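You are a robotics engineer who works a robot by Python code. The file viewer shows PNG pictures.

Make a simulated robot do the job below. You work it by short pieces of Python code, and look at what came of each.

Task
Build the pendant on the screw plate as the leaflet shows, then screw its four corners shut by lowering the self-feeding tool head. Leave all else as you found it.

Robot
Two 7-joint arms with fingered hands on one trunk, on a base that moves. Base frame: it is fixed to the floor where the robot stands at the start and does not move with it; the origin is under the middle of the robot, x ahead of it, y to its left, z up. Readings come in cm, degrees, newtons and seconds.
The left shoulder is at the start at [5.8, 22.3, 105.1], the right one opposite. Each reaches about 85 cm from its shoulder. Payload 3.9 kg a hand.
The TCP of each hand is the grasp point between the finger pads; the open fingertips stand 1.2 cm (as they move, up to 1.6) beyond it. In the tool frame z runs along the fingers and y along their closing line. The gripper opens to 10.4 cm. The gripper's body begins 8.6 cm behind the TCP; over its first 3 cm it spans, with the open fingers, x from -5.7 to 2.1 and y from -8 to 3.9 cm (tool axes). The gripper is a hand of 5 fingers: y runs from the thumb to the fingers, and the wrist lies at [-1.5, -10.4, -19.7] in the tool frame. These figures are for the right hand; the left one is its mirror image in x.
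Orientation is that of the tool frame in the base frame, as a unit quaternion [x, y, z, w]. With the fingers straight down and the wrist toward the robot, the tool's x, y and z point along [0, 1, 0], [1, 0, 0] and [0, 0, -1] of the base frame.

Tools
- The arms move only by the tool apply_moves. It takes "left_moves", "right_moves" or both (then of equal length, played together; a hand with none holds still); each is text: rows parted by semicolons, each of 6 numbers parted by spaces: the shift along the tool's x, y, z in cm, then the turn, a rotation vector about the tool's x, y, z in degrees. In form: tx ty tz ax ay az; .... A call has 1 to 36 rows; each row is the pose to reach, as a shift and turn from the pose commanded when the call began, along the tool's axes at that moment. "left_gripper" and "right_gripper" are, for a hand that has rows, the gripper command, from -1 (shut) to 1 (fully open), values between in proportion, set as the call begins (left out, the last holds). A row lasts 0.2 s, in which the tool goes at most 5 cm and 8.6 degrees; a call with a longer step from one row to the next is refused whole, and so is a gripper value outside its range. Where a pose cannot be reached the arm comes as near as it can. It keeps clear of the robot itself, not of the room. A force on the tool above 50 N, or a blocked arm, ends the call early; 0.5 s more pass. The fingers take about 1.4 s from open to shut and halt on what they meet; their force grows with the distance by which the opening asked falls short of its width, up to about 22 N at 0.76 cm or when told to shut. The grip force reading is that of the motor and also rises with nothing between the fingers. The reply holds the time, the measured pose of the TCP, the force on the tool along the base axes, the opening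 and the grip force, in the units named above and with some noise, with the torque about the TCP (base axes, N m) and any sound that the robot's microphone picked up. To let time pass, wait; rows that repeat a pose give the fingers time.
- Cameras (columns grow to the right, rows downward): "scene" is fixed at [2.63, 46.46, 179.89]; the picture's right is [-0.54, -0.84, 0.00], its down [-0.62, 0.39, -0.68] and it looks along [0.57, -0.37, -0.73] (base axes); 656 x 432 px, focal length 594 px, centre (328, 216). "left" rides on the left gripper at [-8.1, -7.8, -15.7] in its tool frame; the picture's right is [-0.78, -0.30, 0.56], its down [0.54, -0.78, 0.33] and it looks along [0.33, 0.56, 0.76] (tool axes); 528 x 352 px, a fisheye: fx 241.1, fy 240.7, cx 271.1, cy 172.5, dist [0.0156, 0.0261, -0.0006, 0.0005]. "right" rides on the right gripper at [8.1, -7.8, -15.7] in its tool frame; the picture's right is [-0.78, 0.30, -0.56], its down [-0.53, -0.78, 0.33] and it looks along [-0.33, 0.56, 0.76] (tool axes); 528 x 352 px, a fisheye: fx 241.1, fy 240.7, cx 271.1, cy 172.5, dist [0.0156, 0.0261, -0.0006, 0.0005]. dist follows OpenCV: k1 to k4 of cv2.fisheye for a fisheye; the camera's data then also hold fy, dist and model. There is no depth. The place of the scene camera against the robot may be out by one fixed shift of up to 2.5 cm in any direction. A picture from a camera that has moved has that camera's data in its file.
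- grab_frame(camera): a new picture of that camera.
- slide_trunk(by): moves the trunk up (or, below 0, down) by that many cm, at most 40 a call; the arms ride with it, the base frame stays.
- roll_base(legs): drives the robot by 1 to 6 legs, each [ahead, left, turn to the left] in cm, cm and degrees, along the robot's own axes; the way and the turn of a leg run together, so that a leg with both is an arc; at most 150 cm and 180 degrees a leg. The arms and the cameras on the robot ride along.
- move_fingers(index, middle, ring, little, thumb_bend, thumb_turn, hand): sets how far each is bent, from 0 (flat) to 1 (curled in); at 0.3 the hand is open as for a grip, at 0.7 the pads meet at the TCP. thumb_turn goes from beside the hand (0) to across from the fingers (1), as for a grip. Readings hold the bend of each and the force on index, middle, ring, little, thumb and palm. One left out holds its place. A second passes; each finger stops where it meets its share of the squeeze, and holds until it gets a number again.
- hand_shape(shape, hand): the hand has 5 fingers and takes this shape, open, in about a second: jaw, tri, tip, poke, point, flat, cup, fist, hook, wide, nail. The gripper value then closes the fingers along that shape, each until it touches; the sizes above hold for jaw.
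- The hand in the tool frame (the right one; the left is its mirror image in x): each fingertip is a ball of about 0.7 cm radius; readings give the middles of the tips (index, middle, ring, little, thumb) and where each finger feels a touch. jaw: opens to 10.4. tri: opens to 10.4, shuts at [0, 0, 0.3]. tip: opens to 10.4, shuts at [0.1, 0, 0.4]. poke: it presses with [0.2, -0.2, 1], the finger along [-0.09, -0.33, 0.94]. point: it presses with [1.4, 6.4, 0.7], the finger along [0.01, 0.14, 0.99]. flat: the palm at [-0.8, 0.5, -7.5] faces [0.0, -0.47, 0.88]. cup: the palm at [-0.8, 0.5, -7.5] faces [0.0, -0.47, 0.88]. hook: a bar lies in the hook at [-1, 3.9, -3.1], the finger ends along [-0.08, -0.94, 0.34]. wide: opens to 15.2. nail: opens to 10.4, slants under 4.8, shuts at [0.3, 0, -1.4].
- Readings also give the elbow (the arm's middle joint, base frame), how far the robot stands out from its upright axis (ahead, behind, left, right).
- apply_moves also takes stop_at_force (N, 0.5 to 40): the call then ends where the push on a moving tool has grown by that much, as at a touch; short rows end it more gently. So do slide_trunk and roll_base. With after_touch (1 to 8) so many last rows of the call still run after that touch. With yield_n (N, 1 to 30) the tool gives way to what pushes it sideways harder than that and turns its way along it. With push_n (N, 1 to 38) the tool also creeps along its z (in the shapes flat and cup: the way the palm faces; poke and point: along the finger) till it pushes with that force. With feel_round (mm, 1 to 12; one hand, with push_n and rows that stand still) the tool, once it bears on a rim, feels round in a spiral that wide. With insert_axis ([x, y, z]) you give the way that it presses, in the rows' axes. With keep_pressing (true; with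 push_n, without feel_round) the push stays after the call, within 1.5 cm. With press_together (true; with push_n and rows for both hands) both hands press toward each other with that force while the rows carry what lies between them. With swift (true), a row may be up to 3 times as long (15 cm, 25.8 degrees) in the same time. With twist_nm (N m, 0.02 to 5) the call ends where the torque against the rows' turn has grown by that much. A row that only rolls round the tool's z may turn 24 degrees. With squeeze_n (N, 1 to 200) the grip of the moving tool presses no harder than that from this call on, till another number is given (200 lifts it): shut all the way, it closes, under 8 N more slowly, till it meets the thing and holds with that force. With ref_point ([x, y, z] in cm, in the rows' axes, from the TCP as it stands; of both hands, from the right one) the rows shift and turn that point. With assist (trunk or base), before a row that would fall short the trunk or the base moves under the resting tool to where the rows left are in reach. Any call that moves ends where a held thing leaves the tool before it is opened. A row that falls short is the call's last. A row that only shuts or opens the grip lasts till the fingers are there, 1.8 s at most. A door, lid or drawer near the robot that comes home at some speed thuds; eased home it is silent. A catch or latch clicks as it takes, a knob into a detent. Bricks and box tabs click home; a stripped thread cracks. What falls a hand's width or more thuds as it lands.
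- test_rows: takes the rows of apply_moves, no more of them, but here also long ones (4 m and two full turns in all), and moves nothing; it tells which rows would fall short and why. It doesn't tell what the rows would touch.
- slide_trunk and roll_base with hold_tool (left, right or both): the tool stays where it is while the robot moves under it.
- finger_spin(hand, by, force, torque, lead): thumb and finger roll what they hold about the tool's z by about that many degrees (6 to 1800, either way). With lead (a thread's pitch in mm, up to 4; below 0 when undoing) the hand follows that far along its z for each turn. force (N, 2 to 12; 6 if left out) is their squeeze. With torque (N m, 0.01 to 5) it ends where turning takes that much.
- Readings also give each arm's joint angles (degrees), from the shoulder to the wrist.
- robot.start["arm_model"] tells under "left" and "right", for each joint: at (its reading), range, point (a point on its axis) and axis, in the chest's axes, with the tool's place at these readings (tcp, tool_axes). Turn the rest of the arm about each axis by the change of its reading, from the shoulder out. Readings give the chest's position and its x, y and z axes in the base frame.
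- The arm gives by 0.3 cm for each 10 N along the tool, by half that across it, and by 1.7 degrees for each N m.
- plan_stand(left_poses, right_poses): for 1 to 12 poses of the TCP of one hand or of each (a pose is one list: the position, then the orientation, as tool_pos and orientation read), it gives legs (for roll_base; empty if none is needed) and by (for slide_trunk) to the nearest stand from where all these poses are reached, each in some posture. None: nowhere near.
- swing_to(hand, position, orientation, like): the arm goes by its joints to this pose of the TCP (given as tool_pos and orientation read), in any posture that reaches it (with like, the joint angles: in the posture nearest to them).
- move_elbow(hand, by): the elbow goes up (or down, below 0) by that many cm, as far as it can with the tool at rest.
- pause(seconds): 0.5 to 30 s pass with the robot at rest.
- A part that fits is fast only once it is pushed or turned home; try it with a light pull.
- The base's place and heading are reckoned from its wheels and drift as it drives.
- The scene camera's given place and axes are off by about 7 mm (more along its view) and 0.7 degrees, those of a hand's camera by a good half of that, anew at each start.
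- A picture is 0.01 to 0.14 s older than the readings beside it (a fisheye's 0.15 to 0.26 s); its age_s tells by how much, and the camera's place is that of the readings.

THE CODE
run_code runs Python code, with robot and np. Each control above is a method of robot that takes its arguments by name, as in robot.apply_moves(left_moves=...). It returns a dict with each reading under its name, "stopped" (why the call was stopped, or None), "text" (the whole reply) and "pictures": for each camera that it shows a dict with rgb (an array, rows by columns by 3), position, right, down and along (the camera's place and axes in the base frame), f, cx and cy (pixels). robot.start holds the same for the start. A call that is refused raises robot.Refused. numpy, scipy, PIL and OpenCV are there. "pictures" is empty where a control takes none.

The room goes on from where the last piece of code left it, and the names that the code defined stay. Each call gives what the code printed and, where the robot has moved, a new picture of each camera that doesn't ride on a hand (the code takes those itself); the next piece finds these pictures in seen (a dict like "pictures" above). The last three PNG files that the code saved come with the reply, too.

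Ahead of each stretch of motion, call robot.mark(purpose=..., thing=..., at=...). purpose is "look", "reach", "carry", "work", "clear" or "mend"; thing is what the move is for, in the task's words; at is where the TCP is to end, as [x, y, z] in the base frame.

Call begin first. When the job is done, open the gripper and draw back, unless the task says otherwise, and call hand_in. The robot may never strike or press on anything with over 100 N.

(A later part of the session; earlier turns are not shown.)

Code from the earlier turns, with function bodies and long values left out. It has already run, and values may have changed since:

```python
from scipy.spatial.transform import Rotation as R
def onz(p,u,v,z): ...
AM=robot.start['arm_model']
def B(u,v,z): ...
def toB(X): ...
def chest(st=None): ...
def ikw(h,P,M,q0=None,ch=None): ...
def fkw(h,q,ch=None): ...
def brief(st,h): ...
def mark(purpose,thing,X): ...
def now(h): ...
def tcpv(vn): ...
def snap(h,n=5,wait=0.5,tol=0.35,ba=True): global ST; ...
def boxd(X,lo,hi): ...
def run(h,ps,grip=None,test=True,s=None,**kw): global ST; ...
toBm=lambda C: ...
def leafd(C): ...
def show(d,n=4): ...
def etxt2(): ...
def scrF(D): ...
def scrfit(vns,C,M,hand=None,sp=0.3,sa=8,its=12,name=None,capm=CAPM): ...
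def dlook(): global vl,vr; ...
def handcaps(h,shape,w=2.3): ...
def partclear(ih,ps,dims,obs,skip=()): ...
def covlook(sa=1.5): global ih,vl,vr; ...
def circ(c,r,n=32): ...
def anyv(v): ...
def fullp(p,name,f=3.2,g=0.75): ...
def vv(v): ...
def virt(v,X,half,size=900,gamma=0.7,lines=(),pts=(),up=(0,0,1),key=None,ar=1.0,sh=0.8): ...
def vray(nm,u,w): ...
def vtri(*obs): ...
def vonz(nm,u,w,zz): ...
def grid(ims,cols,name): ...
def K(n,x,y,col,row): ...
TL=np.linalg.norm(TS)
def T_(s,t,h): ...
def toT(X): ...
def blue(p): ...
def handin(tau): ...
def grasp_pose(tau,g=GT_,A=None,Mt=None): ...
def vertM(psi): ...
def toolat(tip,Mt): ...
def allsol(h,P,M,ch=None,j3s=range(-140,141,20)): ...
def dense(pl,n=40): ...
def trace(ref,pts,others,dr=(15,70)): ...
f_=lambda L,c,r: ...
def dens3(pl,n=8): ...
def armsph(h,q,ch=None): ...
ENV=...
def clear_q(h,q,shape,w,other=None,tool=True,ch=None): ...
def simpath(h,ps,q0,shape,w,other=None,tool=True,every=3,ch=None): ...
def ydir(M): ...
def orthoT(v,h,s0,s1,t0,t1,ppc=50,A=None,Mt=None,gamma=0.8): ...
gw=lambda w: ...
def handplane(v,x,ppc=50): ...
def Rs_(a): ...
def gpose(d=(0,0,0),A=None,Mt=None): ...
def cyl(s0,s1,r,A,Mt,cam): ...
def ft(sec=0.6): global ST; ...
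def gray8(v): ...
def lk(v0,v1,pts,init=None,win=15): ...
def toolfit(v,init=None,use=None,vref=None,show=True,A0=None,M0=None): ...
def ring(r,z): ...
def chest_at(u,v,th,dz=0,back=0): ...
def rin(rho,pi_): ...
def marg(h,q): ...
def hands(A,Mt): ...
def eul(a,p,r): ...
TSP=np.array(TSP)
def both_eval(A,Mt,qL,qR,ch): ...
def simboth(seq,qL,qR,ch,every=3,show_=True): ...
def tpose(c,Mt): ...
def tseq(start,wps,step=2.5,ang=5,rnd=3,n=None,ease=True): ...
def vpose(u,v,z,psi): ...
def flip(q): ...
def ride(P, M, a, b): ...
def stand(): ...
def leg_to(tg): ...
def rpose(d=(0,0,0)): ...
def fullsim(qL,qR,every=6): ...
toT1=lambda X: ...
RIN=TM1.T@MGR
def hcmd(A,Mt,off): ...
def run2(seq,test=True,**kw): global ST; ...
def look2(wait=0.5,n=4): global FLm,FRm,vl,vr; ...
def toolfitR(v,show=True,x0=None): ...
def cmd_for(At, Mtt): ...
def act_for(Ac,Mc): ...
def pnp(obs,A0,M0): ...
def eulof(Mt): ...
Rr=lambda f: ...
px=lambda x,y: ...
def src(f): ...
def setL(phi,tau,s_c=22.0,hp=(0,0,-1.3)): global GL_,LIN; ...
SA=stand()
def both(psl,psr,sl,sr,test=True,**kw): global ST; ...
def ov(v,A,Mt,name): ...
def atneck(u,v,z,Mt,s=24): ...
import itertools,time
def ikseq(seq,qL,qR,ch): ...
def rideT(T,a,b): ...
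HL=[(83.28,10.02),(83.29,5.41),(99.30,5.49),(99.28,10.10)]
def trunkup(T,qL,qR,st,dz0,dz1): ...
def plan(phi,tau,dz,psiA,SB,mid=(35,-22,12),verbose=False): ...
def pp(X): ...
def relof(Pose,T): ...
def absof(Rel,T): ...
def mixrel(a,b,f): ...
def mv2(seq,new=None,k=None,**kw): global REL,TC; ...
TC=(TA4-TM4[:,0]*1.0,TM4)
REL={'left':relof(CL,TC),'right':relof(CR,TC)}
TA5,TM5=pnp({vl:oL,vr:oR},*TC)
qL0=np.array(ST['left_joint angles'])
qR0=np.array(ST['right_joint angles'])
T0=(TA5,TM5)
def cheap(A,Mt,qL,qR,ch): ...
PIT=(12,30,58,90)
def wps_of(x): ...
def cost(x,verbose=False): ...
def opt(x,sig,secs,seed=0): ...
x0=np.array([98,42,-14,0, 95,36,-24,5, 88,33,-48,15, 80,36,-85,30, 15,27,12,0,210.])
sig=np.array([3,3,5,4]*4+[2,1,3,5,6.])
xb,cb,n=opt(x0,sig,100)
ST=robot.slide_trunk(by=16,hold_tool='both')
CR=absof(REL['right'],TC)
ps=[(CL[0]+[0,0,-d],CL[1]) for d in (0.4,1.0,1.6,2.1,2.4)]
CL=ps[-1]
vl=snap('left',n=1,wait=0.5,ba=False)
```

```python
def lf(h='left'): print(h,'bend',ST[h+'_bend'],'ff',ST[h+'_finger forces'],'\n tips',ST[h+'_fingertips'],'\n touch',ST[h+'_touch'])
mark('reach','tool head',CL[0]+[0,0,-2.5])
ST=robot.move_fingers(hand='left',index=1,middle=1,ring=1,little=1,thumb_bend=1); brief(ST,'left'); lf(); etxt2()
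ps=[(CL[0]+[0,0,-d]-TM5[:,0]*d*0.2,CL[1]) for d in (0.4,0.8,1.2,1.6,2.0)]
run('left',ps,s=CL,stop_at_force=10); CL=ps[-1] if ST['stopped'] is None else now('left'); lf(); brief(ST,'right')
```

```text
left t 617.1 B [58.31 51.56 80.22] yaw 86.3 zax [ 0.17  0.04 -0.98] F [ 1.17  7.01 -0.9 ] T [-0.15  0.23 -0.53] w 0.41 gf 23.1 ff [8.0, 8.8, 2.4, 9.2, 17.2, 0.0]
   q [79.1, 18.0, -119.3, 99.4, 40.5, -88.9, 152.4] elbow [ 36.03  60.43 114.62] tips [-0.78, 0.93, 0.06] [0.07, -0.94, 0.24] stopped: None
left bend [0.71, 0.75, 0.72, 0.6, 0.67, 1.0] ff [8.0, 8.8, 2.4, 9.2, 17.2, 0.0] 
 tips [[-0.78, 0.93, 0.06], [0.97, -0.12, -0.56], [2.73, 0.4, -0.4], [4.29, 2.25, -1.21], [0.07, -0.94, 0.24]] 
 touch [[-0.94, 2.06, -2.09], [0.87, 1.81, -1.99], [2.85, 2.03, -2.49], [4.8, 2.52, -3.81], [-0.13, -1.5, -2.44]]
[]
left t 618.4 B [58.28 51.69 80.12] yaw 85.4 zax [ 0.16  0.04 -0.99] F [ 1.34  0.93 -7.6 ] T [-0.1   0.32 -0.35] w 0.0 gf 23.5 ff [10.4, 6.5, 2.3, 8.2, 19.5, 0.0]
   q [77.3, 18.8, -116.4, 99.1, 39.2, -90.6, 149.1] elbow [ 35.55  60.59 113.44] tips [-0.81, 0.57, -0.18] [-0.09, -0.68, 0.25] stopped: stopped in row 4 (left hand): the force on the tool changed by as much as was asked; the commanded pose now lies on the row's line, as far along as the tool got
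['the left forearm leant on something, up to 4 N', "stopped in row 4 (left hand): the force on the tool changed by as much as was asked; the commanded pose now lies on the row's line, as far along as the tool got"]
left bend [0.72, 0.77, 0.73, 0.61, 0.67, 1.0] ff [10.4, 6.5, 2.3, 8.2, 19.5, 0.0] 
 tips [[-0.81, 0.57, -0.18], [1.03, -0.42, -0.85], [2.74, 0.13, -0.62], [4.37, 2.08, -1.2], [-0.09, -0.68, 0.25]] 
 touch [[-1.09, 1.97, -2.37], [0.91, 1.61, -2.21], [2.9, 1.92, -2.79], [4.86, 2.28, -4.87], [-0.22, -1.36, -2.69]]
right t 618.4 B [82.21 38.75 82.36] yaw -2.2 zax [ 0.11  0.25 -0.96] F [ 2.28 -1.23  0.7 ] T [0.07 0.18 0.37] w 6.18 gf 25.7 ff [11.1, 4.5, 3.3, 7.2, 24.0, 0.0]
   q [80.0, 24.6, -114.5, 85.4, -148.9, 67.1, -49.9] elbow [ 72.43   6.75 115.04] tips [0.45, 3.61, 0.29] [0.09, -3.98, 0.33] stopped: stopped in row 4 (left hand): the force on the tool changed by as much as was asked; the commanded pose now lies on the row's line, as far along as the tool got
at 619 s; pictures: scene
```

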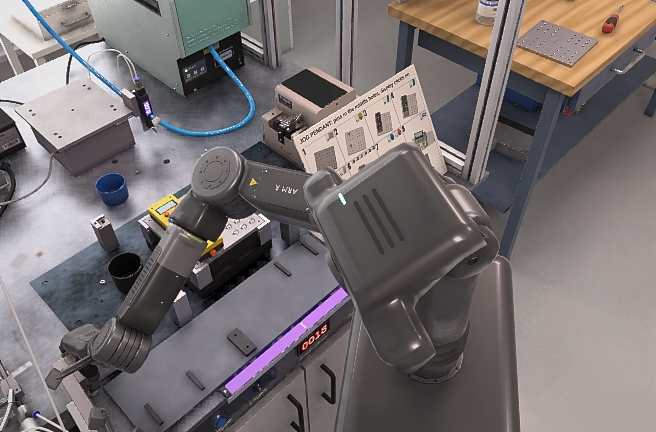

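```python
CL=now('left'); CL=(CL[0],absof(REL['left'],TC)[1]); s0=now('left')
ps=[(s0[0]+[0,0,-d]-TM5[:,0]*d*0.12,s0[1]) for d in (0.6,1.2,1.8,2.3,2.7,3.0)]
run('left',ps,s=s0,stop_at_force=20); CL=ps[-1] if ST['stopped'] is None else now('left'); lf(); brief(ST,'right')
vl=snap('left',n=1,wait=0.5,ba=False); ov(vl,TA5,TM5,'a.png'); brief(ST,'left'); etxt2(); lf()
```

```text
left t 620.4 B [58.37 51.89 79.2 ] yaw 85.0 zax [ 0.15  0.05 -0.99] F [ 3.31  1.51 -6.5 ] T [ 0.01  0.41 -0.32] w 0.0 gf 19.2 ff [9.0, 0.1, 2.9, 8.7, 17.9, 0.1]
   q [75.7, 18.4, -116.7, 97.1, 37.8, -89.7, 148.3] elbow [ 35.08  60.3  112.72] tips [-0.93, -0.09, -0.47] [-0.13, -0.9, 0.24] stopped: stopped in row 6 (left hand): the force on the tool changed by as much as was asked; the commanded pose now lies on the row's line, as far along as the tool got
['the left forearm leant on something, up to 7 N', "stopped in row 6 (left hand): the force on the tool changed by as much as was asked; the commanded pose now lies on the row's line, as far along as the tool got"]
left bend [0.75, 0.8, 0.76, 0.62, 0.69, 1.0] ff [9.0, 0.1, 2.9, 8.7, 17.9, 0.1] 
 tips [[-0.93, -0.09, -0.47], [0.99, -1.09, -1.52], [2.57, -0.59, -1.09], [4.33, 1.88, -1.18], [-0.13, -0.9, 0.24]] 
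 touch [[-1.51, 1.61, -2.79], None, [3.84, 2.38, -4.2], [4.86, 2.14, -5.52], [-0.2, -1.68, -3.44]]
right t 620.4 B [82.53 38.67 82.2 ] yaw -2.0 zax [ 0.11  0.25 -0.96] F [ 2.04 -2.31  1.8 ] T [0.05 0.15 0.36] w 6.18 gf 25.5 ff [10.8, 4.4, 3.3, 7.1, 24.2, 0.0]
   q [79.6, 24.6, -114.7, 84.8, -149.6, 66.4, -49.8] elbow [ 72.07   6.37 115.05] tips [0.46, 3.69, 0.36] [0.15, -4.03, 0.31] stopped: stopped in row 6 (left hand): the force on the tool changed by as much as was asked; the commanded pose now lies on the row's line, as far along as the tool got
L250 landmarks 0 TCP [58.4  51.81 79.27] yaw 84.98 zax [0.1571, 0.0417] VD None F [ 5.23  2.72 -6.5 ] w 0.0
left t 621.8 B [58.4  51.83 79.22] yaw 85.1 zax [ 0.16  0.04 -0.99] F [ 5.23  2.72 -6.5 ] T [ 0.01  0.54 -0.56] w 0.0 gf 19.2 ff [6.5, 0.5, 3.1, 10.9, 17.2, 0.0]
   q [75.6, 18.7, -116.6, 97.5, 37.5, -89.6, 148.7] elbow [ 34.83  60.67 112.87] tips [-0.79, -0.14, -0.49] [-0.05, -0.78, 0.36] stopped: None
[]
left bend [0.75, 0.8, 0.76, 0.62, 0.69, 1.0] ff [6.5, 0.5, 3.1, 10.9, 17.2, 0.0] 
 tips [[-0.79, -0.14, -0.49], [0.99, -1.09, -1.52], [2.57, -0.59, -1.09], [4.33, 1.88, -1.18], [-0.05, -0.78, 0.36]] 
 touch [[-1.46, 1.63, -2.81], [0.92, 1.12, -2.67], [3.73, 2.47, -4.3], [4.91, 2.05, -5.43], [-0.12, -1.65, -3.31]]
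at 623 s; pictures: scene, a.png
```

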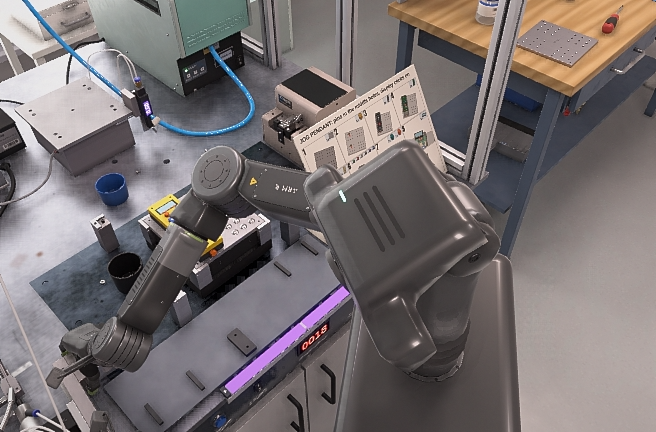

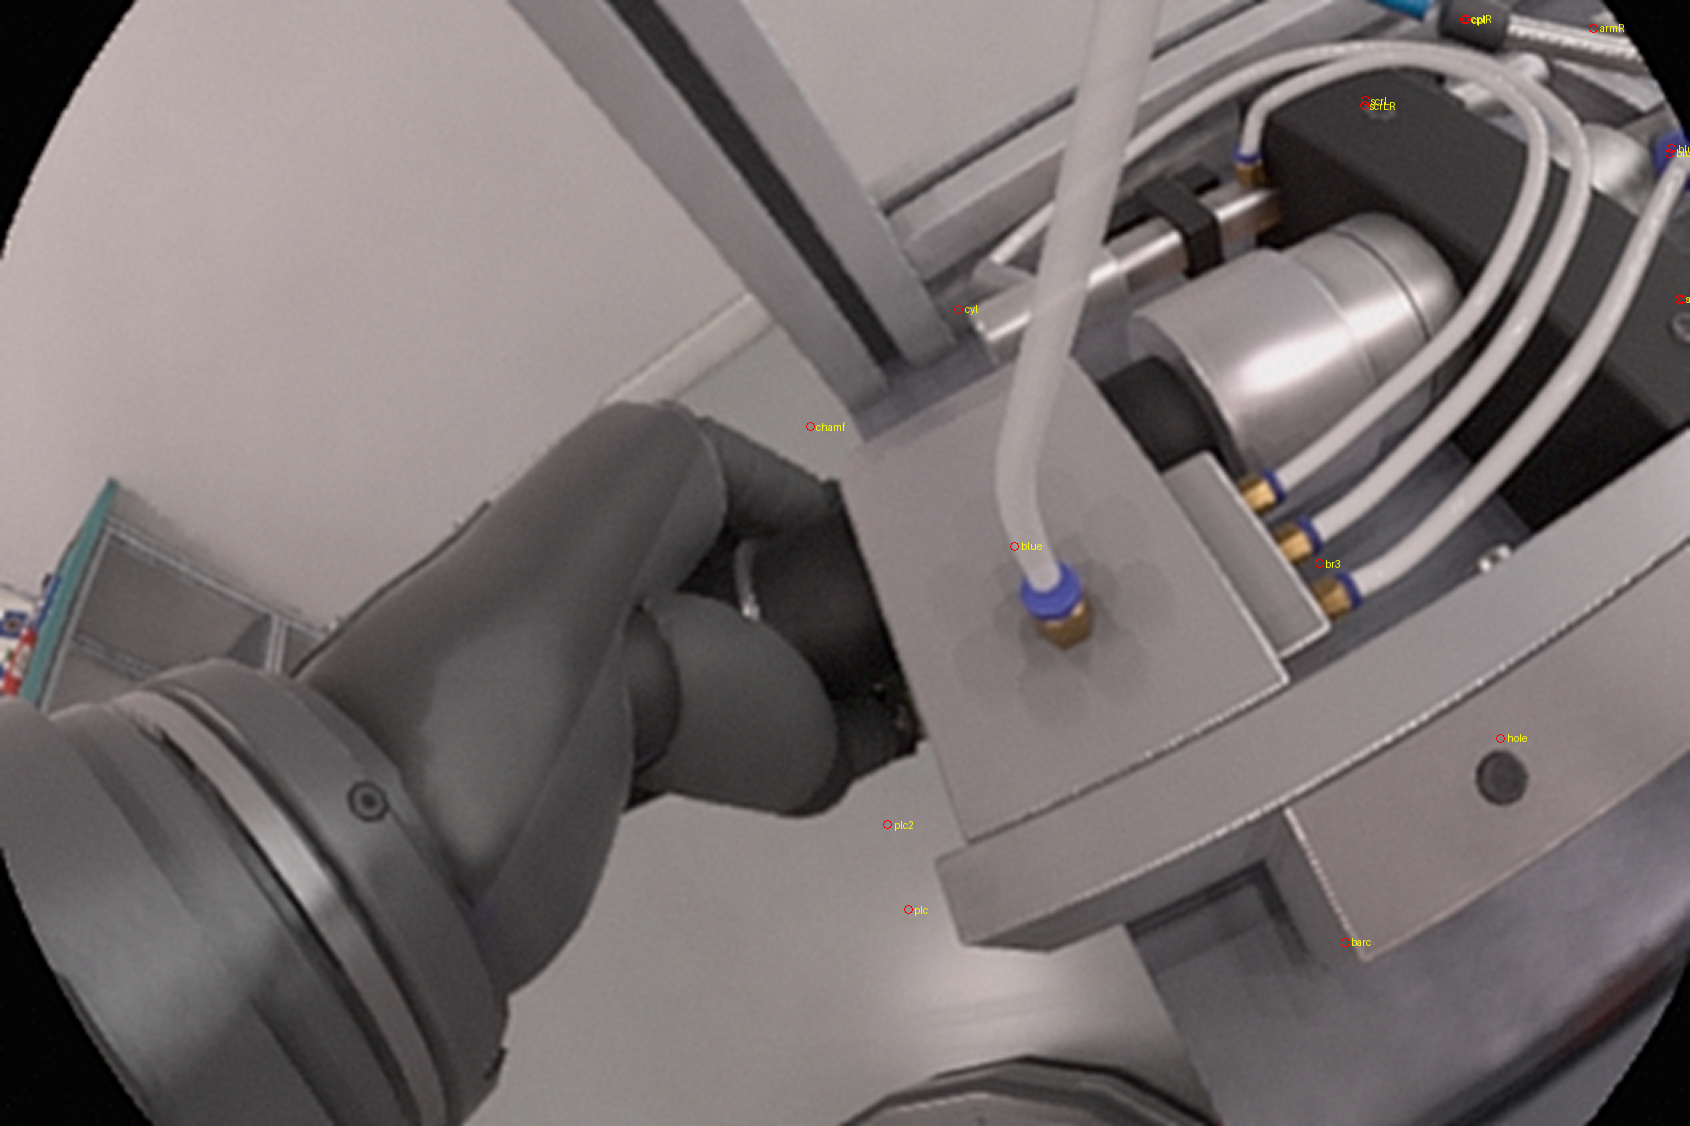

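```python
ST=robot.move_fingers(hand='left',index=1,middle=1,ring=1,little=1,thumb_bend=1); brief(ST,'left'); lf(); etxt2()
vl=snap('left',n=1,wait=0.5,ba=False); vr=snap('right',n=1,wait=0,ba=False); lf(); lf('right'); ov(vl,TA5,TM5,'a.png'); ov(vr,TA5,TM5,'b.png')
```

```text
left t 627.0 B [58.39 51.93 79.24] yaw 84.8 zax [ 0.16  0.04 -0.99] F [ 6.39  5.63 -5.7 ] T [-0.09  0.5  -0.79] w 0.0 gf 18.3 ff [0.2, 1.6, 3.7, 12.9, 18.3, 0.1]
   q [75.7, 18.9, -116.7, 97.8, 37.3, -89.4, 148.6] elbow [ 34.92  60.46 112.75] tips [-0.53, -0.13, -0.52] [-0.08, -0.88, 0.13] stopped: None
left bend [0.75, 0.81, 0.78, 0.69, 0.68, 1.0] ff [0.2, 1.6, 3.7, 12.9, 18.3, 0.1] 
 tips [[-0.53, -0.13, -0.52], [0.98, -1.29, -1.71], [2.52, -1.12, -1.48], [4.21, 1.22, -1.4], [-0.08, -0.88, 0.13]] 
 touch [[-0.86, 1.43, -2.7], [0.9, 1.02, -2.57], [3.1, 2.01, -4.63], [5.0, 2.04, -5.56], [-0.02, -1.75, -2.86]]
[]
L251 landmarks 0 TCP [58.34 51.89 79.24] yaw 84.82 zax [0.1586, 0.0391] VD None F [ 5.72  6.3  -6.7 ] w 0.0
R252 landmarks 0 TCP [82.62 38.57 82.25] yaw -1.83 zax [0.1111, 0.2492] VD None F [ 1.7  -2.02  2.6 ] w 6.18
left bend [0.75, 0.81, 0.78, 0.68, 0.68, 1.0] ff [0.3, 1.6, 3.9, 13.1, 18.2, 0.0] 
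 tips [[-0.53, -0.13, -0.52], [0.98, -1.29, -1.71], [2.52, -1.12, -1.48], [4.21, 1.22, -1.4], [-0.08, -0.88, 0.13]] 
 touch [[-0.94, 1.42, -2.73], [0.86, 1.02, -2.65], [3.08, 1.98, -4.66], [5.04, 2.01, -5.57], [0.04, -1.68, -2.86]]
right bend [0.47, 0.48, 0.65, 0.67, 0.52, 0.99] ff [11.1, 4.6, 3.4, 7.4, 23.9, 0.1] 
 tips [[0.46, 3.69, 0.36], [-1.11, 3.58, 0.37], [-2.81, 1.2, 0.02], [-4.54, 1.22, -1.33], [0.15, -4.03, 0.31]] 
 touch [[0.55, 3.22, 0.29], [-1.14, 3.14, 0.28], [-2.8, 0.93, -0.04], [-4.44, 0.92, -1.24], [0.08, -3.67, 0.43]]
at 629 s; pictures: scene, a.png, b.png
```

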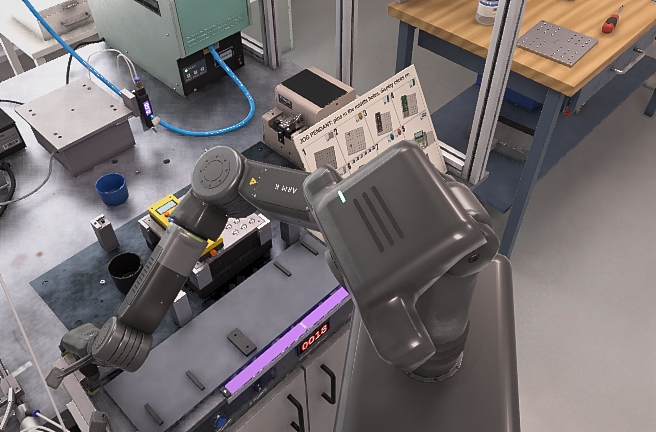

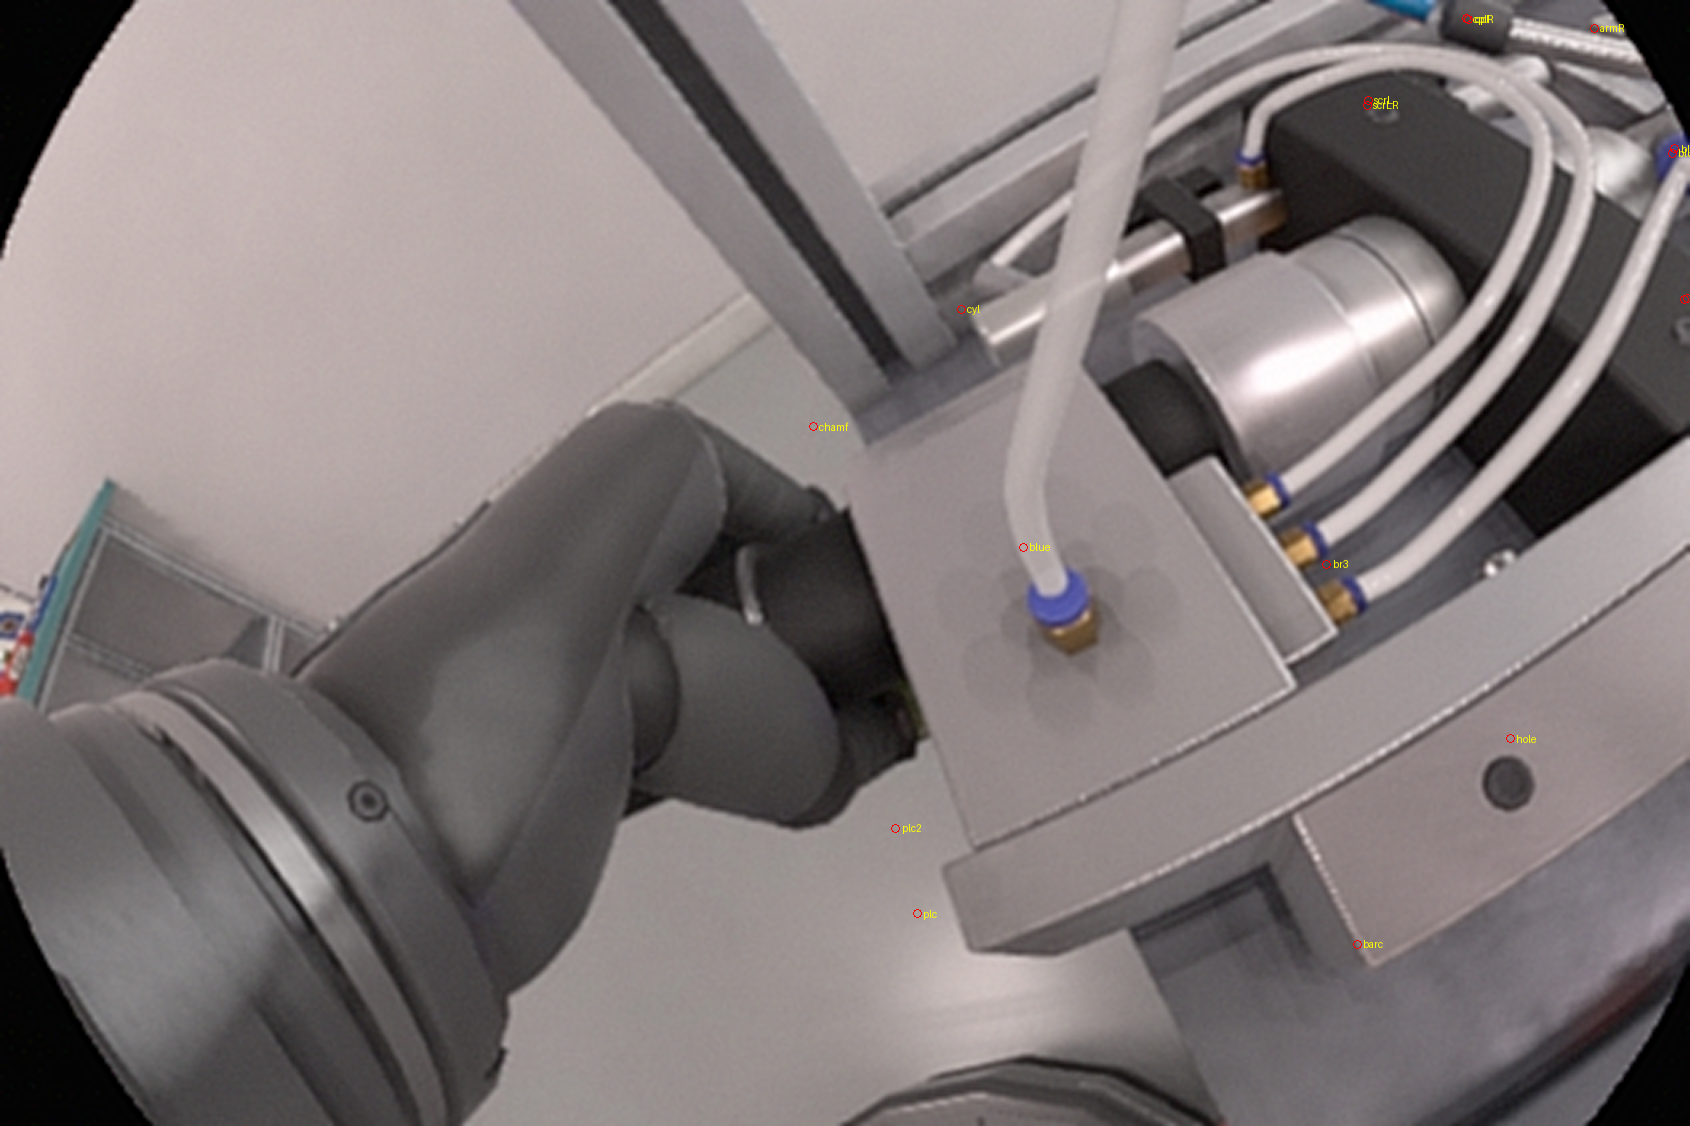

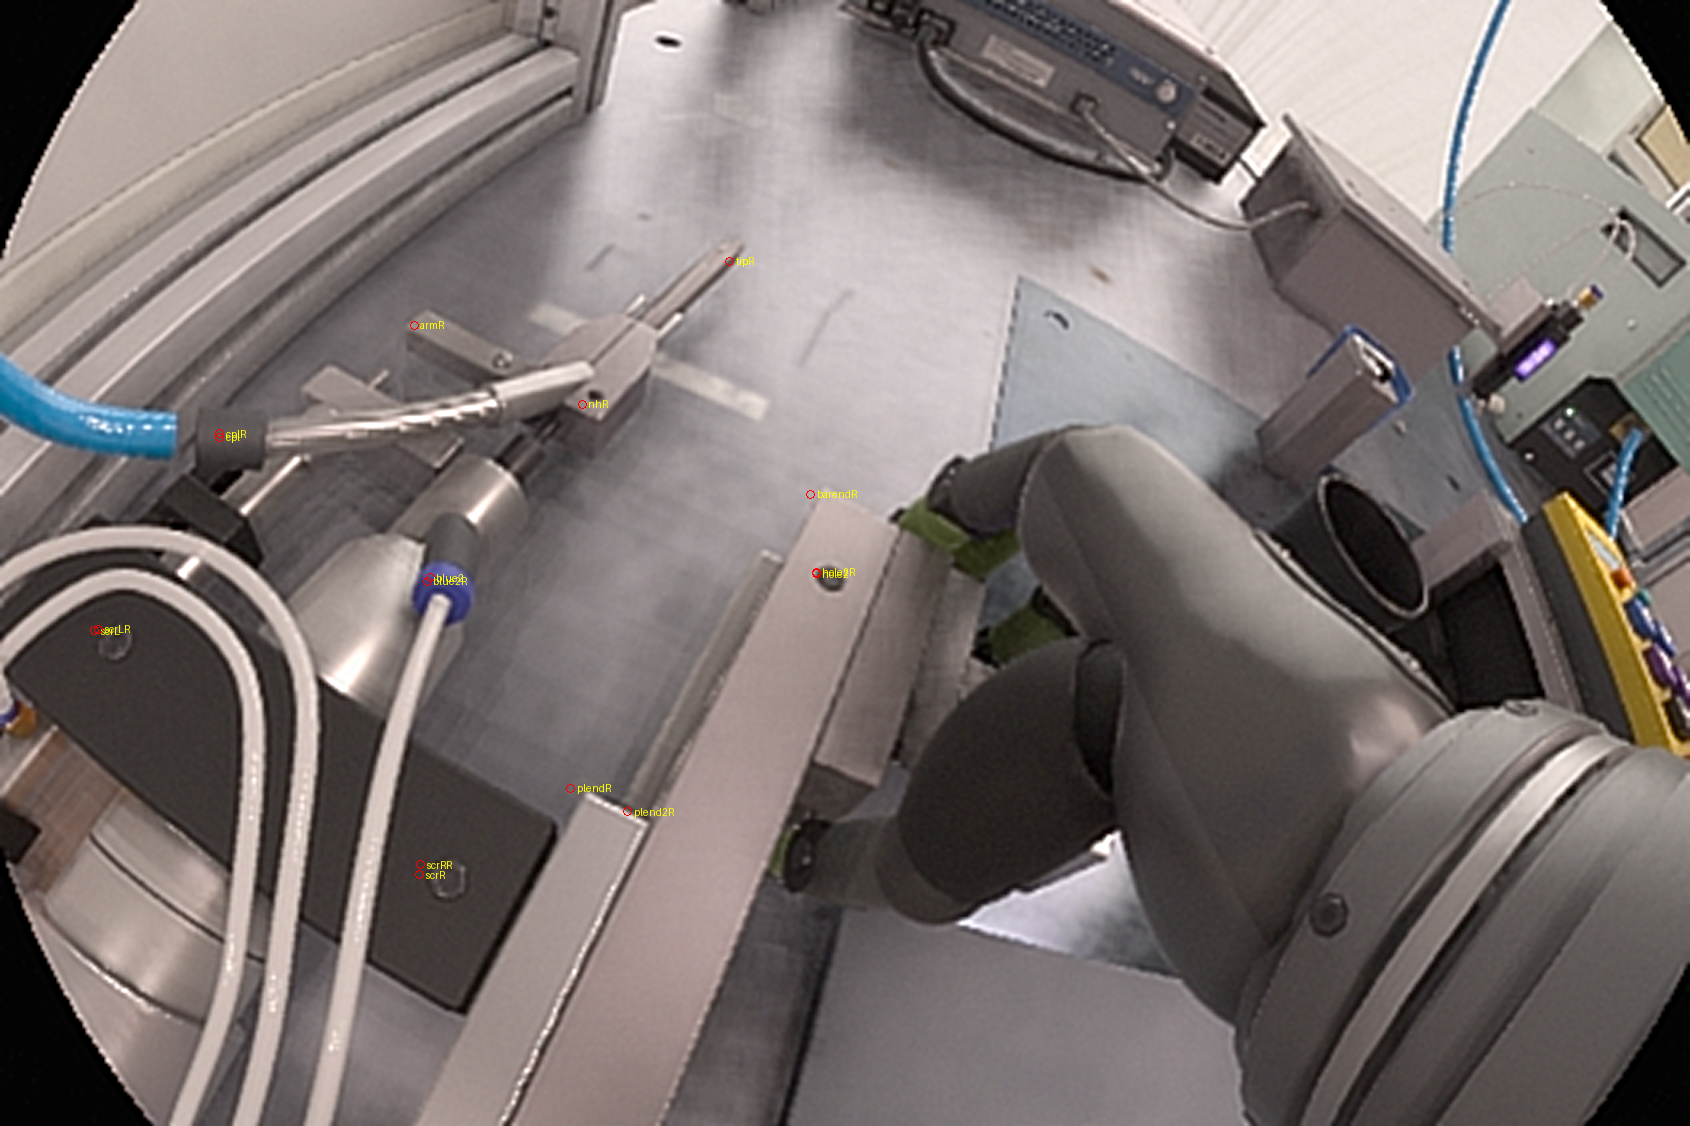

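```python
oL=dict(hole=(1507,782),scrL=(1382,111),blue=(1059,598),barc=(1371,965),plc=(970,947),plc2=(945,868),cpl=(1475,22),cyl=(985,335))
oR=dict(hole2R=(829,577),scrRR=(448,880),scrLR=(115,643),nhR=(595,397),blue2R=(442,592),barendR=(825,489),tipR=(738,245),cplR=(225,438),plend2R=(644,821))
for ob in ({vl:oL},{vr:oR},{vl:oL,vr:oR}):
    TA6,TM6=pnp(ob,TA5,TM5); print(toB(TA6),eulof(TM6),'neck',toB(TA6+TM6@[22,0,0]),'tip',toB(TA6+TM6[:,0]*TL))
T0=(TA6,TM6)
RELM={'left':relof(tcpv(vl),T0),'right':relof(tcpv(vr),T0)}
for h in RELM: print(h,np.round(RELM[h][0],2)); print(np.round(RELM[h][1],2))
print('axis in left hand',np.round(RELM['left'][1].T@(np.array([22,0,0])-RELM['left'][0]),2),np.round(RELM['left'][1][0],2))
GL_,LIN=RELM['left']; GR_,RIN0=RELM['right'][0],RIN; RIN=RELM['right'][1]
CH_now=chest(); x_,y_,HD0=ST['robot x, y, heading']; BC=np.array([x_,y_,0]); SA=stand(); print(SA,np.round(chest_at(*SA)[0]-chest()[0],2))
qL0=np.array(ST['left_joint angles']); qR0=np.array(ST['right_joint angles'])
for h,q in (('left',qL0),('right',qR0)): print(np.round(fkw(h,q)[0]-now(h)[0],2))
```

```text
res [2.9 1.  2.  1.5 0.5 0.8 0.8 0.8]
[36.81 53.12 84.16] [-4.75  1.87 -1.87] neck [58.72 51.3  83.44] tip [99.11 47.95 82.12]
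res [0.3 0.5 0.4 0.9 0.7 1.8 0.5 0.8 0.9]
[36.7  52.97 84.4 ] [-4.67  2.13 -1.6 ] neck [58.61 51.18 83.58] tip [99.   47.88 82.08]
res [1.2 1.3 3.  3.  0.5 0.2 1.4 0.9 0.4 1.7 0.9 0.7 1.2 2.  0.9 1.6 0.6]
[36.8  53.2  84.17] [-4.92  1.95 -1.57] neck [58.7  51.32 83.43] tip [99.08 47.84 82.05]
left [21.74  0.65 -4.18]
[[-0.98  0.    0.19]
 [ 0.02  1.    0.08]
 [-0.19  0.08 -0.98]]
right [ 46.95 -10.63  -0.62]
[[-0.09  0.99  0.12]
 [ 0.96  0.05  0.28]
 [ 0.27  0.14 -0.95]]
axis in left hand [-1.05 -0.31 -4.1 ] [-0.98  0.    0.19]
(26.639267895985824, 17.091612152336573, 34.900000000000006) [0. 0. 0.]
[-0.04 -0.2   0.1 ]
[-0.27 -0.12  0.09]
at 633 s; pictures: none, as the robot has not moved
```

```python
import warnings; warnings.filterwarnings('ignore')
def cost(x,verbose=False):
    _,ub,vb,tb,psiB=x[16:21]; ub=min(ub,29); SB=(ub,vb,tb)
    ch=chest_at(*SA); ql,qr=qL0,qR0; W=wps_of(x)
    top=(W[-1][0]+[0,0,12],W[-1][1])
    s1=tseq(T0,W+[top],step=6,ang=10,ease=False); TB=rideT(top,SA,SB); chb=chest_at(*SB)
    s2=tseq(TB,[vpose(*HL[0],93,psiB)]+[vpose(*h_,93,psiB) for h_ in HL[1:]],step=8,ang=12,ease=False)
    c=0; worst={}; mm=99
    for seq,chh in ((s1,ch),(s2,chb)):
        for i,(A,Mt) in enumerate(seq):
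            ql,qr,el,er,d=cheap(A,Mt,ql,qr,chh); c+=20*(el+er)
            for h,q in (('left',ql),('right',qr)):
                rg=np.array(AM[h]['range']); m=np.minimum(q-rg[:,0],rg[:,1]-q); m[3]=min(m[3],q[3]-25); c+=(np.maximum(0,20-m)**2).sum()/30; mm=min(mm,m.min())
            d['LR']+=1
            for k,v in d.items(): c+=max(0,5-v)**2; worst[k]=min(worst.get(k,99),v)
            if seq is s1: c+=(np.degrees(np.arcsin(Mt[2,1]))/8)**2*0.3
            if verbose: print(i,'tip',np.round(toB(A+Mt[:,0]*TL)).astype(int),np.round(eulof(Mt)),'L',np.round(ql).astype(int),round(el,1),'R',np.round(qr).astype(int),round(er,1),{k:round(float(v),1) for k,v in show(d,2).items()})
    tips=np.array([toB(A+Mt[:,0]*TL) for A,Mt in [T0]+W]+[]); c+=0.3*np.linalg.norm(np.diff(tips[:,:2],axis=0),axis=1).sum()
    c+=0.7*(len(s1)+len(s2))+0.05*abs(tb-SA[2])+0.1*abs(vb-SA[1])
    tb_=toB(TB[0]+TB[1][:,0]*TL); c+=max(0,-tb_[1]-2)**2*0.2
    if verbose: print('cost',c,'minmarg',mm,{k:round(float(v),1) for k,v in worst.items() if v<6})
    return c
res_=[]
for seed,xs in enumerate((xb,x0)):
    res_.append(opt(xs.copy(),sig,110,seed)); print(np.round(res_[-1][0],1),res_[-1][1:])
xb=min(res_,key=lambda r:r[1])[0]; cost(xb,True)
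```

```text
[ 93.7  36.4 -17.9  -0.6  92.4  29.4 -30.7  13.2  91.5  32.2 -38.   13.9  80.2  47.2 -80.9  27.4   9.4  27.   10.3  -5.8 223.9] (np.float64(64.02987023494367), 365)
[101.6  37.8 -13.5 -11.4  89.7  38.9 -14.2   6.7  84.6  27.8 -50.   12.7  79.2  43.6 -74.2  32.5  12.6  27.8  13.2  -5.2 211.5] (np.float64(70.5199921943439), 324)
0 tip [96 41 82] [-13.   8.  -1.] L [  82   21 -117  107   42  -93  141] 0.0 R [  80   31 -113   98 -146   74  -43] 0.0 {'LpostCL': 4.4, 'TpostCL': 4.5}
1 tip [94 36 82] [-19.  14.   1.] L [  87   20 -116  112   46  -97  134] 0.0 R [  80   37 -110  108 -143   79  -36] 0.0 {'LpostCL': 5.0, 'TpostL': 5.6}
2 tip [93 33 82] [-24.  20.   6.] L [  93   16 -116  111   50 -100  125] 0.0 R [  79   43 -108  113 -142   77  -29] 0.0 {'LpostCL': 4.1, 'LwallL': 5.2}
3 tip [93 31 82] [-28.  26.  11.] L [  99   12 -115  109   52 -103  115] 0.0 R [  78   47 -105  116 -142   75  -22] 0.0 {'LpostCL': 4.5, 'LwallL': 5.7}
4 tip [92 30 82] [-32.  34.  14.] L [ 105    7 -114  103   56 -103  102] 0.0 R [  77   51 -102  118 -138   70  -19] 0.0 {'LT': 4.6, 'LpostCL': 4.7}
5 tip [92 30 82] [-34.  44.  14.] L [ 110    0 -112   90   61 -104   85] 0.0 R [  79   54  -98  115 -127   64  -22] 0.0 {'TpostCL': 4.6, 'LT': 4.9}
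6 tip [92 31 83] [-36.  53.  14.] L [ 113   -8 -113   73   63 -103   67] 0.0 R [  80   56  -95  112 -116   59  -26] 0.0 {'TpostCL': 3.9, 'TwallL': 5.0}
7 tip [91 33 83] [-40.  60.  16.] L [ 115  -13 -114   64   62  -99   53] 0.0 R [  79   55  -93  112 -113   56  -20] 0.0 {'TpostCL': 5.2, 'TwallL': 5.9}
8 tip [89 34 83] [-45.  65.  21.] L [ 117  -11 -116   67   58  -93   47] 0.0 R [  77   52  -92  114 -122   56   -2] 0.0 {'TwallL': 5.7, 'LR': 6.2}
9 tip [87 36 83] [-49.  70.  25.] L [ 119  -10 -117   69   54  -87   42] 0.0 R [  74   47  -90  116 -130   59   14] 0.0 {'TwallL': 6.0, 'LwallL': 6.2}
10 tip [85 39 83] [-53.  75.  29.] L [ 120   -8 -119   73   51  -80   37] 0.0 R [  72   40  -88  115 -138   63   29] 0.0 {'LwallL': 6.2, 'LR': 6.2}
11 tip [83 41 83] [-58.  80.  34.] L [ 122   -5 -120   76   47  -73   33] 0.0 R [  70   33  -85  112 -144   68   42] 0.0 {'LR': 6.2, 'LwallL': 6.4}
12 tip [82 44 83] [-62.  85.  38.] L [ 124   -3 -121   79   43  -65   29] 0.0 R [  69   25  -83  108 -149   73   53] 0.0 {'LR': 6.2, 'LwallL': 6.9}
13 tip [80 47 85] [-66.  89.  42.] L [ 126    0 -121   81   40  -58   25] 0.0 R [  69   18  -81  103 -152   77   60] 0.0 {'TpostCL': 5.2, 'LR': 6.2}
14 tip [80 47 90] [-108.   90.    0.] L [ 130    0 -119   78   47  -55   17] 0.0 R [  74   17  -77  104 -147   82   60] 0.0 {'TpostCL': 4.7, 'TwallL': 5.8}
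15 tip [80 47 96] [-108.   90.    0.] L [ 134    0 -117   71   56  -53    7] 0.0 R [  79   16  -73  104 -140   87   57] 0.0 {'TpostCL': 4.7, 'TwallL': 5.8}
0 tip [85  5 94] [-141.   90.    0.] L [ 138    8 -120   87   52  -62   16] 0.0 R [  78   11  -76  107 -142   86   58] 0.0 {'LR': 6.2, 'LT': 11.9}
1 tip [83  7 93] [-136.   90.    0.] L [ 140    9 -121   92   53  -68   20] 0.0 R [  76   11  -77  110 -142   84   57] 0.0 {'LR': 6.2, 'TpostL': 9.3}
2 tip [89  5 93] [-136.   90.    0.] L [ 133    4 -122   77   53  -62   14] 0.0 R [  77   13  -76  101 -139   77   49] 0.0 {'LR': 6.2, 'LT': 11.8}
3 tip [96  5 93] [-136.   90.    0.] L [ 125   -2 -123   55   55  -52    4] 0.0 R [  79    9  -75   83 -135   67   39] 0.0 {'LR': 6.2, 'RT': 12.2}
4 tip [99 10 93] [-136.   90.    0.] L [ 123    3 -124   53   54  -47    1] 0.0 R [  81   -1  -75   68 -135   64   35] 0.0 {'LR': 6.2, 'Tcup': 9.5}
cost 64.02987023494367 minmarg 10.3047372081298 {'TwallL': 5.0, 'TpostCL': 3.8, 'Tcup': 5.1, 'TpostL': 5.6, 'LT': 4.6, 'LwallL': 5.2, 'LpostCL': 4.1}
at 633 s; pictures: none, as the robot has not moved
```

```python
p=vv(vl)
print([toB(onz(p,*px(*q_),80.35)) for q_ in ((865,443),(905,408),(958,368))])
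ENV['tray']=((63.3,-13.5,0),(78.2,37.2,81.15))
def tipT(u,v,z,a,p_,r): Mt=eul(a,p_,r); return (toolat(B(u,v,z),Mt),Mt)
tip0=toB(TA6+TM6[:,0]*TL); print(tip0)
W0=tipT(99.0,47.4,83.0,-5,4,-1)
WP=[tipT(94.5,37.5,82.2,-17,12,0),tipT(92.5,30,82.3,-30.5,30,11),tipT(91.5,32,82.6,-38,58,14),tipT(80.2,46.5,83.5,-81,90,27.4)]
seq=tseq(T0,[W0]+WP,step=3,ang=5); a=simboth(seq,qL0,qR0,chest(),3); print(a[2:4],{k:round(v,1) for k,v in a[4].items() if v<5})
```

```text
[array([61.04, 58.14, 80.35]), array([62.53, 58.42, 80.35]), array([64.44, 58.6 , 80.35])]
[99.08 47.84 82.05]
0 tip [99 47 83] L [  77   19 -116   99   40  -91  147] 0.0 R [  81   26 -114   86 -148   66  -51] 0.0 {'Tbench': 0.7, 'Ttray': 1.4, 'TpostCL': 2.6}
3 tip [95 39 82] L [  85   20 -116  109   45  -96  137] 0.0 R [  81   35 -111  103 -143   76  -40] 0.0 {'Tbench': 1.5, 'Ttray': 1.6, 'LR': 4.5}
6 tip [94 33 82] L [  94   16 -115  109   51 -100  123] 0.0 R [  80   42 -108  111 -141   76  -30] 0.0 {'Tbench': 1.5, 'Ttray': 2.8, 'LR': 4.5}
9 tip [93 30 82] L [ 103   10 -114  104   56 -103  106] 0.0 R [  79   49 -103  116 -137   72  -22] 0.0 {'Tbench': 1.5, 'Ttray': 4.4, 'LR': 4.5}
12 tip [92 31 82] L [ 110    0 -112   87   62 -104   83] 0.0 R [  79   54  -98  114 -125   63  -24] 0.0 {'Tbench': 1.3, 'TpostCL': 4.2, 'LR': 4.5}
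15 tip [91 32 82] L [ 114  -12 -113   66   62 -101   58] 0.0 R [  80   56  -94  111 -112   56  -25] 0.0 {'Tbench': 1.9, 'LR': 4.5, 'TpostCL': 4.9}
18 tip [89 34 82] L [ 117  -12 -116   67   57  -93   47] 0.0 R [  76   52  -92  115 -123   56   -1] 0.0 {'Tbench': 1.8, 'LR': 4.5, 'TwallL': 6.0}
21 tip [86 37 82] L [ 119   -9 -118   71   52  -84   40] 0.0 R [  72   44  -88  116 -135   61   23] 0.0 {'Tbench': 1.8, 'LR': 4.5, 'TwallL': 6.8}
24 tip [83 41 83] L [ 122   -6 -120   76   46  -73   34] 0.0 R [  69   34  -85  113 -145   68   42] 0.0 {'Tbench': 2.0, 'LR': 4.5, 'Ttray': 5.8}
27 tip [81 45 83] L [ 124   -2 -121   81   41  -63   28] 0.0 R [  67   22  -82  106 -152   75   57] 0.0 {'Tbench': 2.6, 'LR': 4.5, 'TpostCL': 7.3}
29 tip [80 47 84] L [ 125   -1 -122   82   38  -59   26] 0.0 R [  67   18  -81  103 -155   77   61] 0.0 {'Tbench': 3.0, 'LR': 4.5, 'TpostCL': 5.3}
(np.float64(9.489241999259974), np.float64(0.014500777858442991)) {'Tbench': np.float64(0.7), 'Ttray': np.float64(1.2), 'TwallL': np.float64(3.5), 'TpostCL': np.float64(2.6), 'LR': np.float64(4.5), 'LT': np.float64(4.5)}
at 633 s; pictures: none, as the robot has not moved
```

```python
ENV['postCL']=((61,58.2,0),(64.6,63,200)); ENV['wallL']=((61,59.5,0),(125,66,200))
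TC=T0; REL={h:RELM[h] for h in RELM}
W0=tipT(99.0,47.4,83.4,-5,4.5,-1.5)
seq=tseq(TC,[W0],step=0.5,ang=1.0); print(len(seq))
mark('carry','tool head',absof(REL['left'],W0)[0])
mv2(seq)
def look3(wait=0.8,imgs=True,T=None):
    global vl,vr
    vl=snap('left',n=1,wait=wait,ba=False); vr=snap('right',n=1,wait=0,ba=False); T=T or TC
    FL=np.array(ST['left_mean force']); FR=np.array(ST['right_mean force'])
    print('sth FL',np.round(FL@T[1],1),'FR',np.round(FR@T[1],1),'TL',np.round(np.array(ST['left_ft_torque'])@T[1],2),'TR',np.round(np.array(ST['right_ft_torque'])@T[1],2),'total',toB(FL+FR)); lf(); lf('right'); etxt2()
    for h,v in (('left',vl),('right',vr)):
        c=absof(REL[h],TC); P,M=tcpv(v); print(h,'meas-cmd',np.round((P-c[0])@TC[1],2),np.round(np.degrees(R.from_matrix(M@c[1].T).as_rotvec()@TC[1]),1))
    if imgs: ov(vl,*TC,'a.png'); ov(vr,*TC,'b.png')
look3()
```

```text
7
left t 636.2 B [57.97 51.27 81.89] yaw 85.0 zax [ 0.13  0.04 -0.99] F [ -1.63   0.06 -19.  ] T [-0.18 -0.11 -0.77] w 0.0 gf 24.8 ff [2.7, 5.9, 4.1, 11.8, 26.7, 0.1]
   q [78.4, 19.3, -115.0, 101.7, 41.0, -93.3, 147.7] elbow [ 35.16  60.76 114.43] tips [-0.59, -0.06, -0.66] [-0.08, -0.88, 0.13] stopped: None
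right t 636.2 B [82.33 38.19 84.04] yaw -1.8 zax [ 0.07  0.25 -0.97] F [  2.3   0.2 -12.3] T [-0.08  0.16  0.42] w 6.25 gf 24.3 ff [11.2, 4.3, 2.9, 8.2, 22.6, 0.0]
   q [82.0, 27.1, -113.5, 88.3, -145.6, 66.3, -52.3] elbow [ 72.57   5.23 116.8 ] tips [0.46, 3.69, 0.36] [0.08, -4.07, 0.35] stopped: None
sth FL [ -0.1   0.4 -19.1] FR [  3.2   0.7 -12.1] TL [-0.11 -0.11 -0.78] TR [-0.12  0.14  0.42]
L253 landmarks 0 TCP [57.98 51.26 81.91] yaw 84.90 zax [0.1339, 0.0391] VD None F [ -2.41  -0.69 -19.1 ] w 0.0
R254 landmarks 0 TCP [82.37 38.22 84.09] yaw -1.78 zax [0.0662, 0.2529] VD None F [  1.93  -0.54 -12.9 ] w 6.25
sth FL [ -0.5   0.1 -20. ] FR [  3.8   0.6 -13.1] TL [-0.09 -0.07 -0.82] TR [-0.13  0.17  0.45] total [  0.61  -0.24 -33.3 ]
left bend [0.75, 0.81, 0.78, 0.68, 0.67, 1.0] ff [2.9, 6.0, 4.0, 12.2, 26.9, 0.1] 
 tips [[-0.59, -0.06, -0.66], [0.98, -1.29, -1.71], [2.52, -1.12, -1.48], [4.31, 1.29, -1.42], [-0.08, -0.88, 0.13]] 
 touch [[-0.94, 1.47, -2.74], [0.95, 0.87, -2.51], [2.86, 1.26, -3.15], [5.05, 2.0, -5.65], [-0.02, -1.83, -2.8]]
right bend [0.47, 0.48, 0.65, 0.67, 0.51, 0.99] ff [11.4, 4.4, 3.1, 8.3, 22.8, 0.0] 
 tips [[0.46, 3.69, 0.36], [-1.11, 3.58, 0.37], [-2.81, 1.2, 0.02], [-4.45, 1.29, -1.32], [0.08, -4.07, 0.35]] 
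 touch [[0.48, 3.15, 0.32], [-1.05, 3.05, 0.33], [-2.82, 0.81, 0.02], [-4.53, 0.95, -1.32], [-0.06, -3.56, 0.37]]
[]
left meas-cmd [-0.14 -0.26 -0.53] [-0.2 -1.1  0.2]
right meas-cmd [-0.17  0.06 -0.21] [-0.1  0.1  0.1]
at 637 s; pictures: scene, a.png, b.png
```

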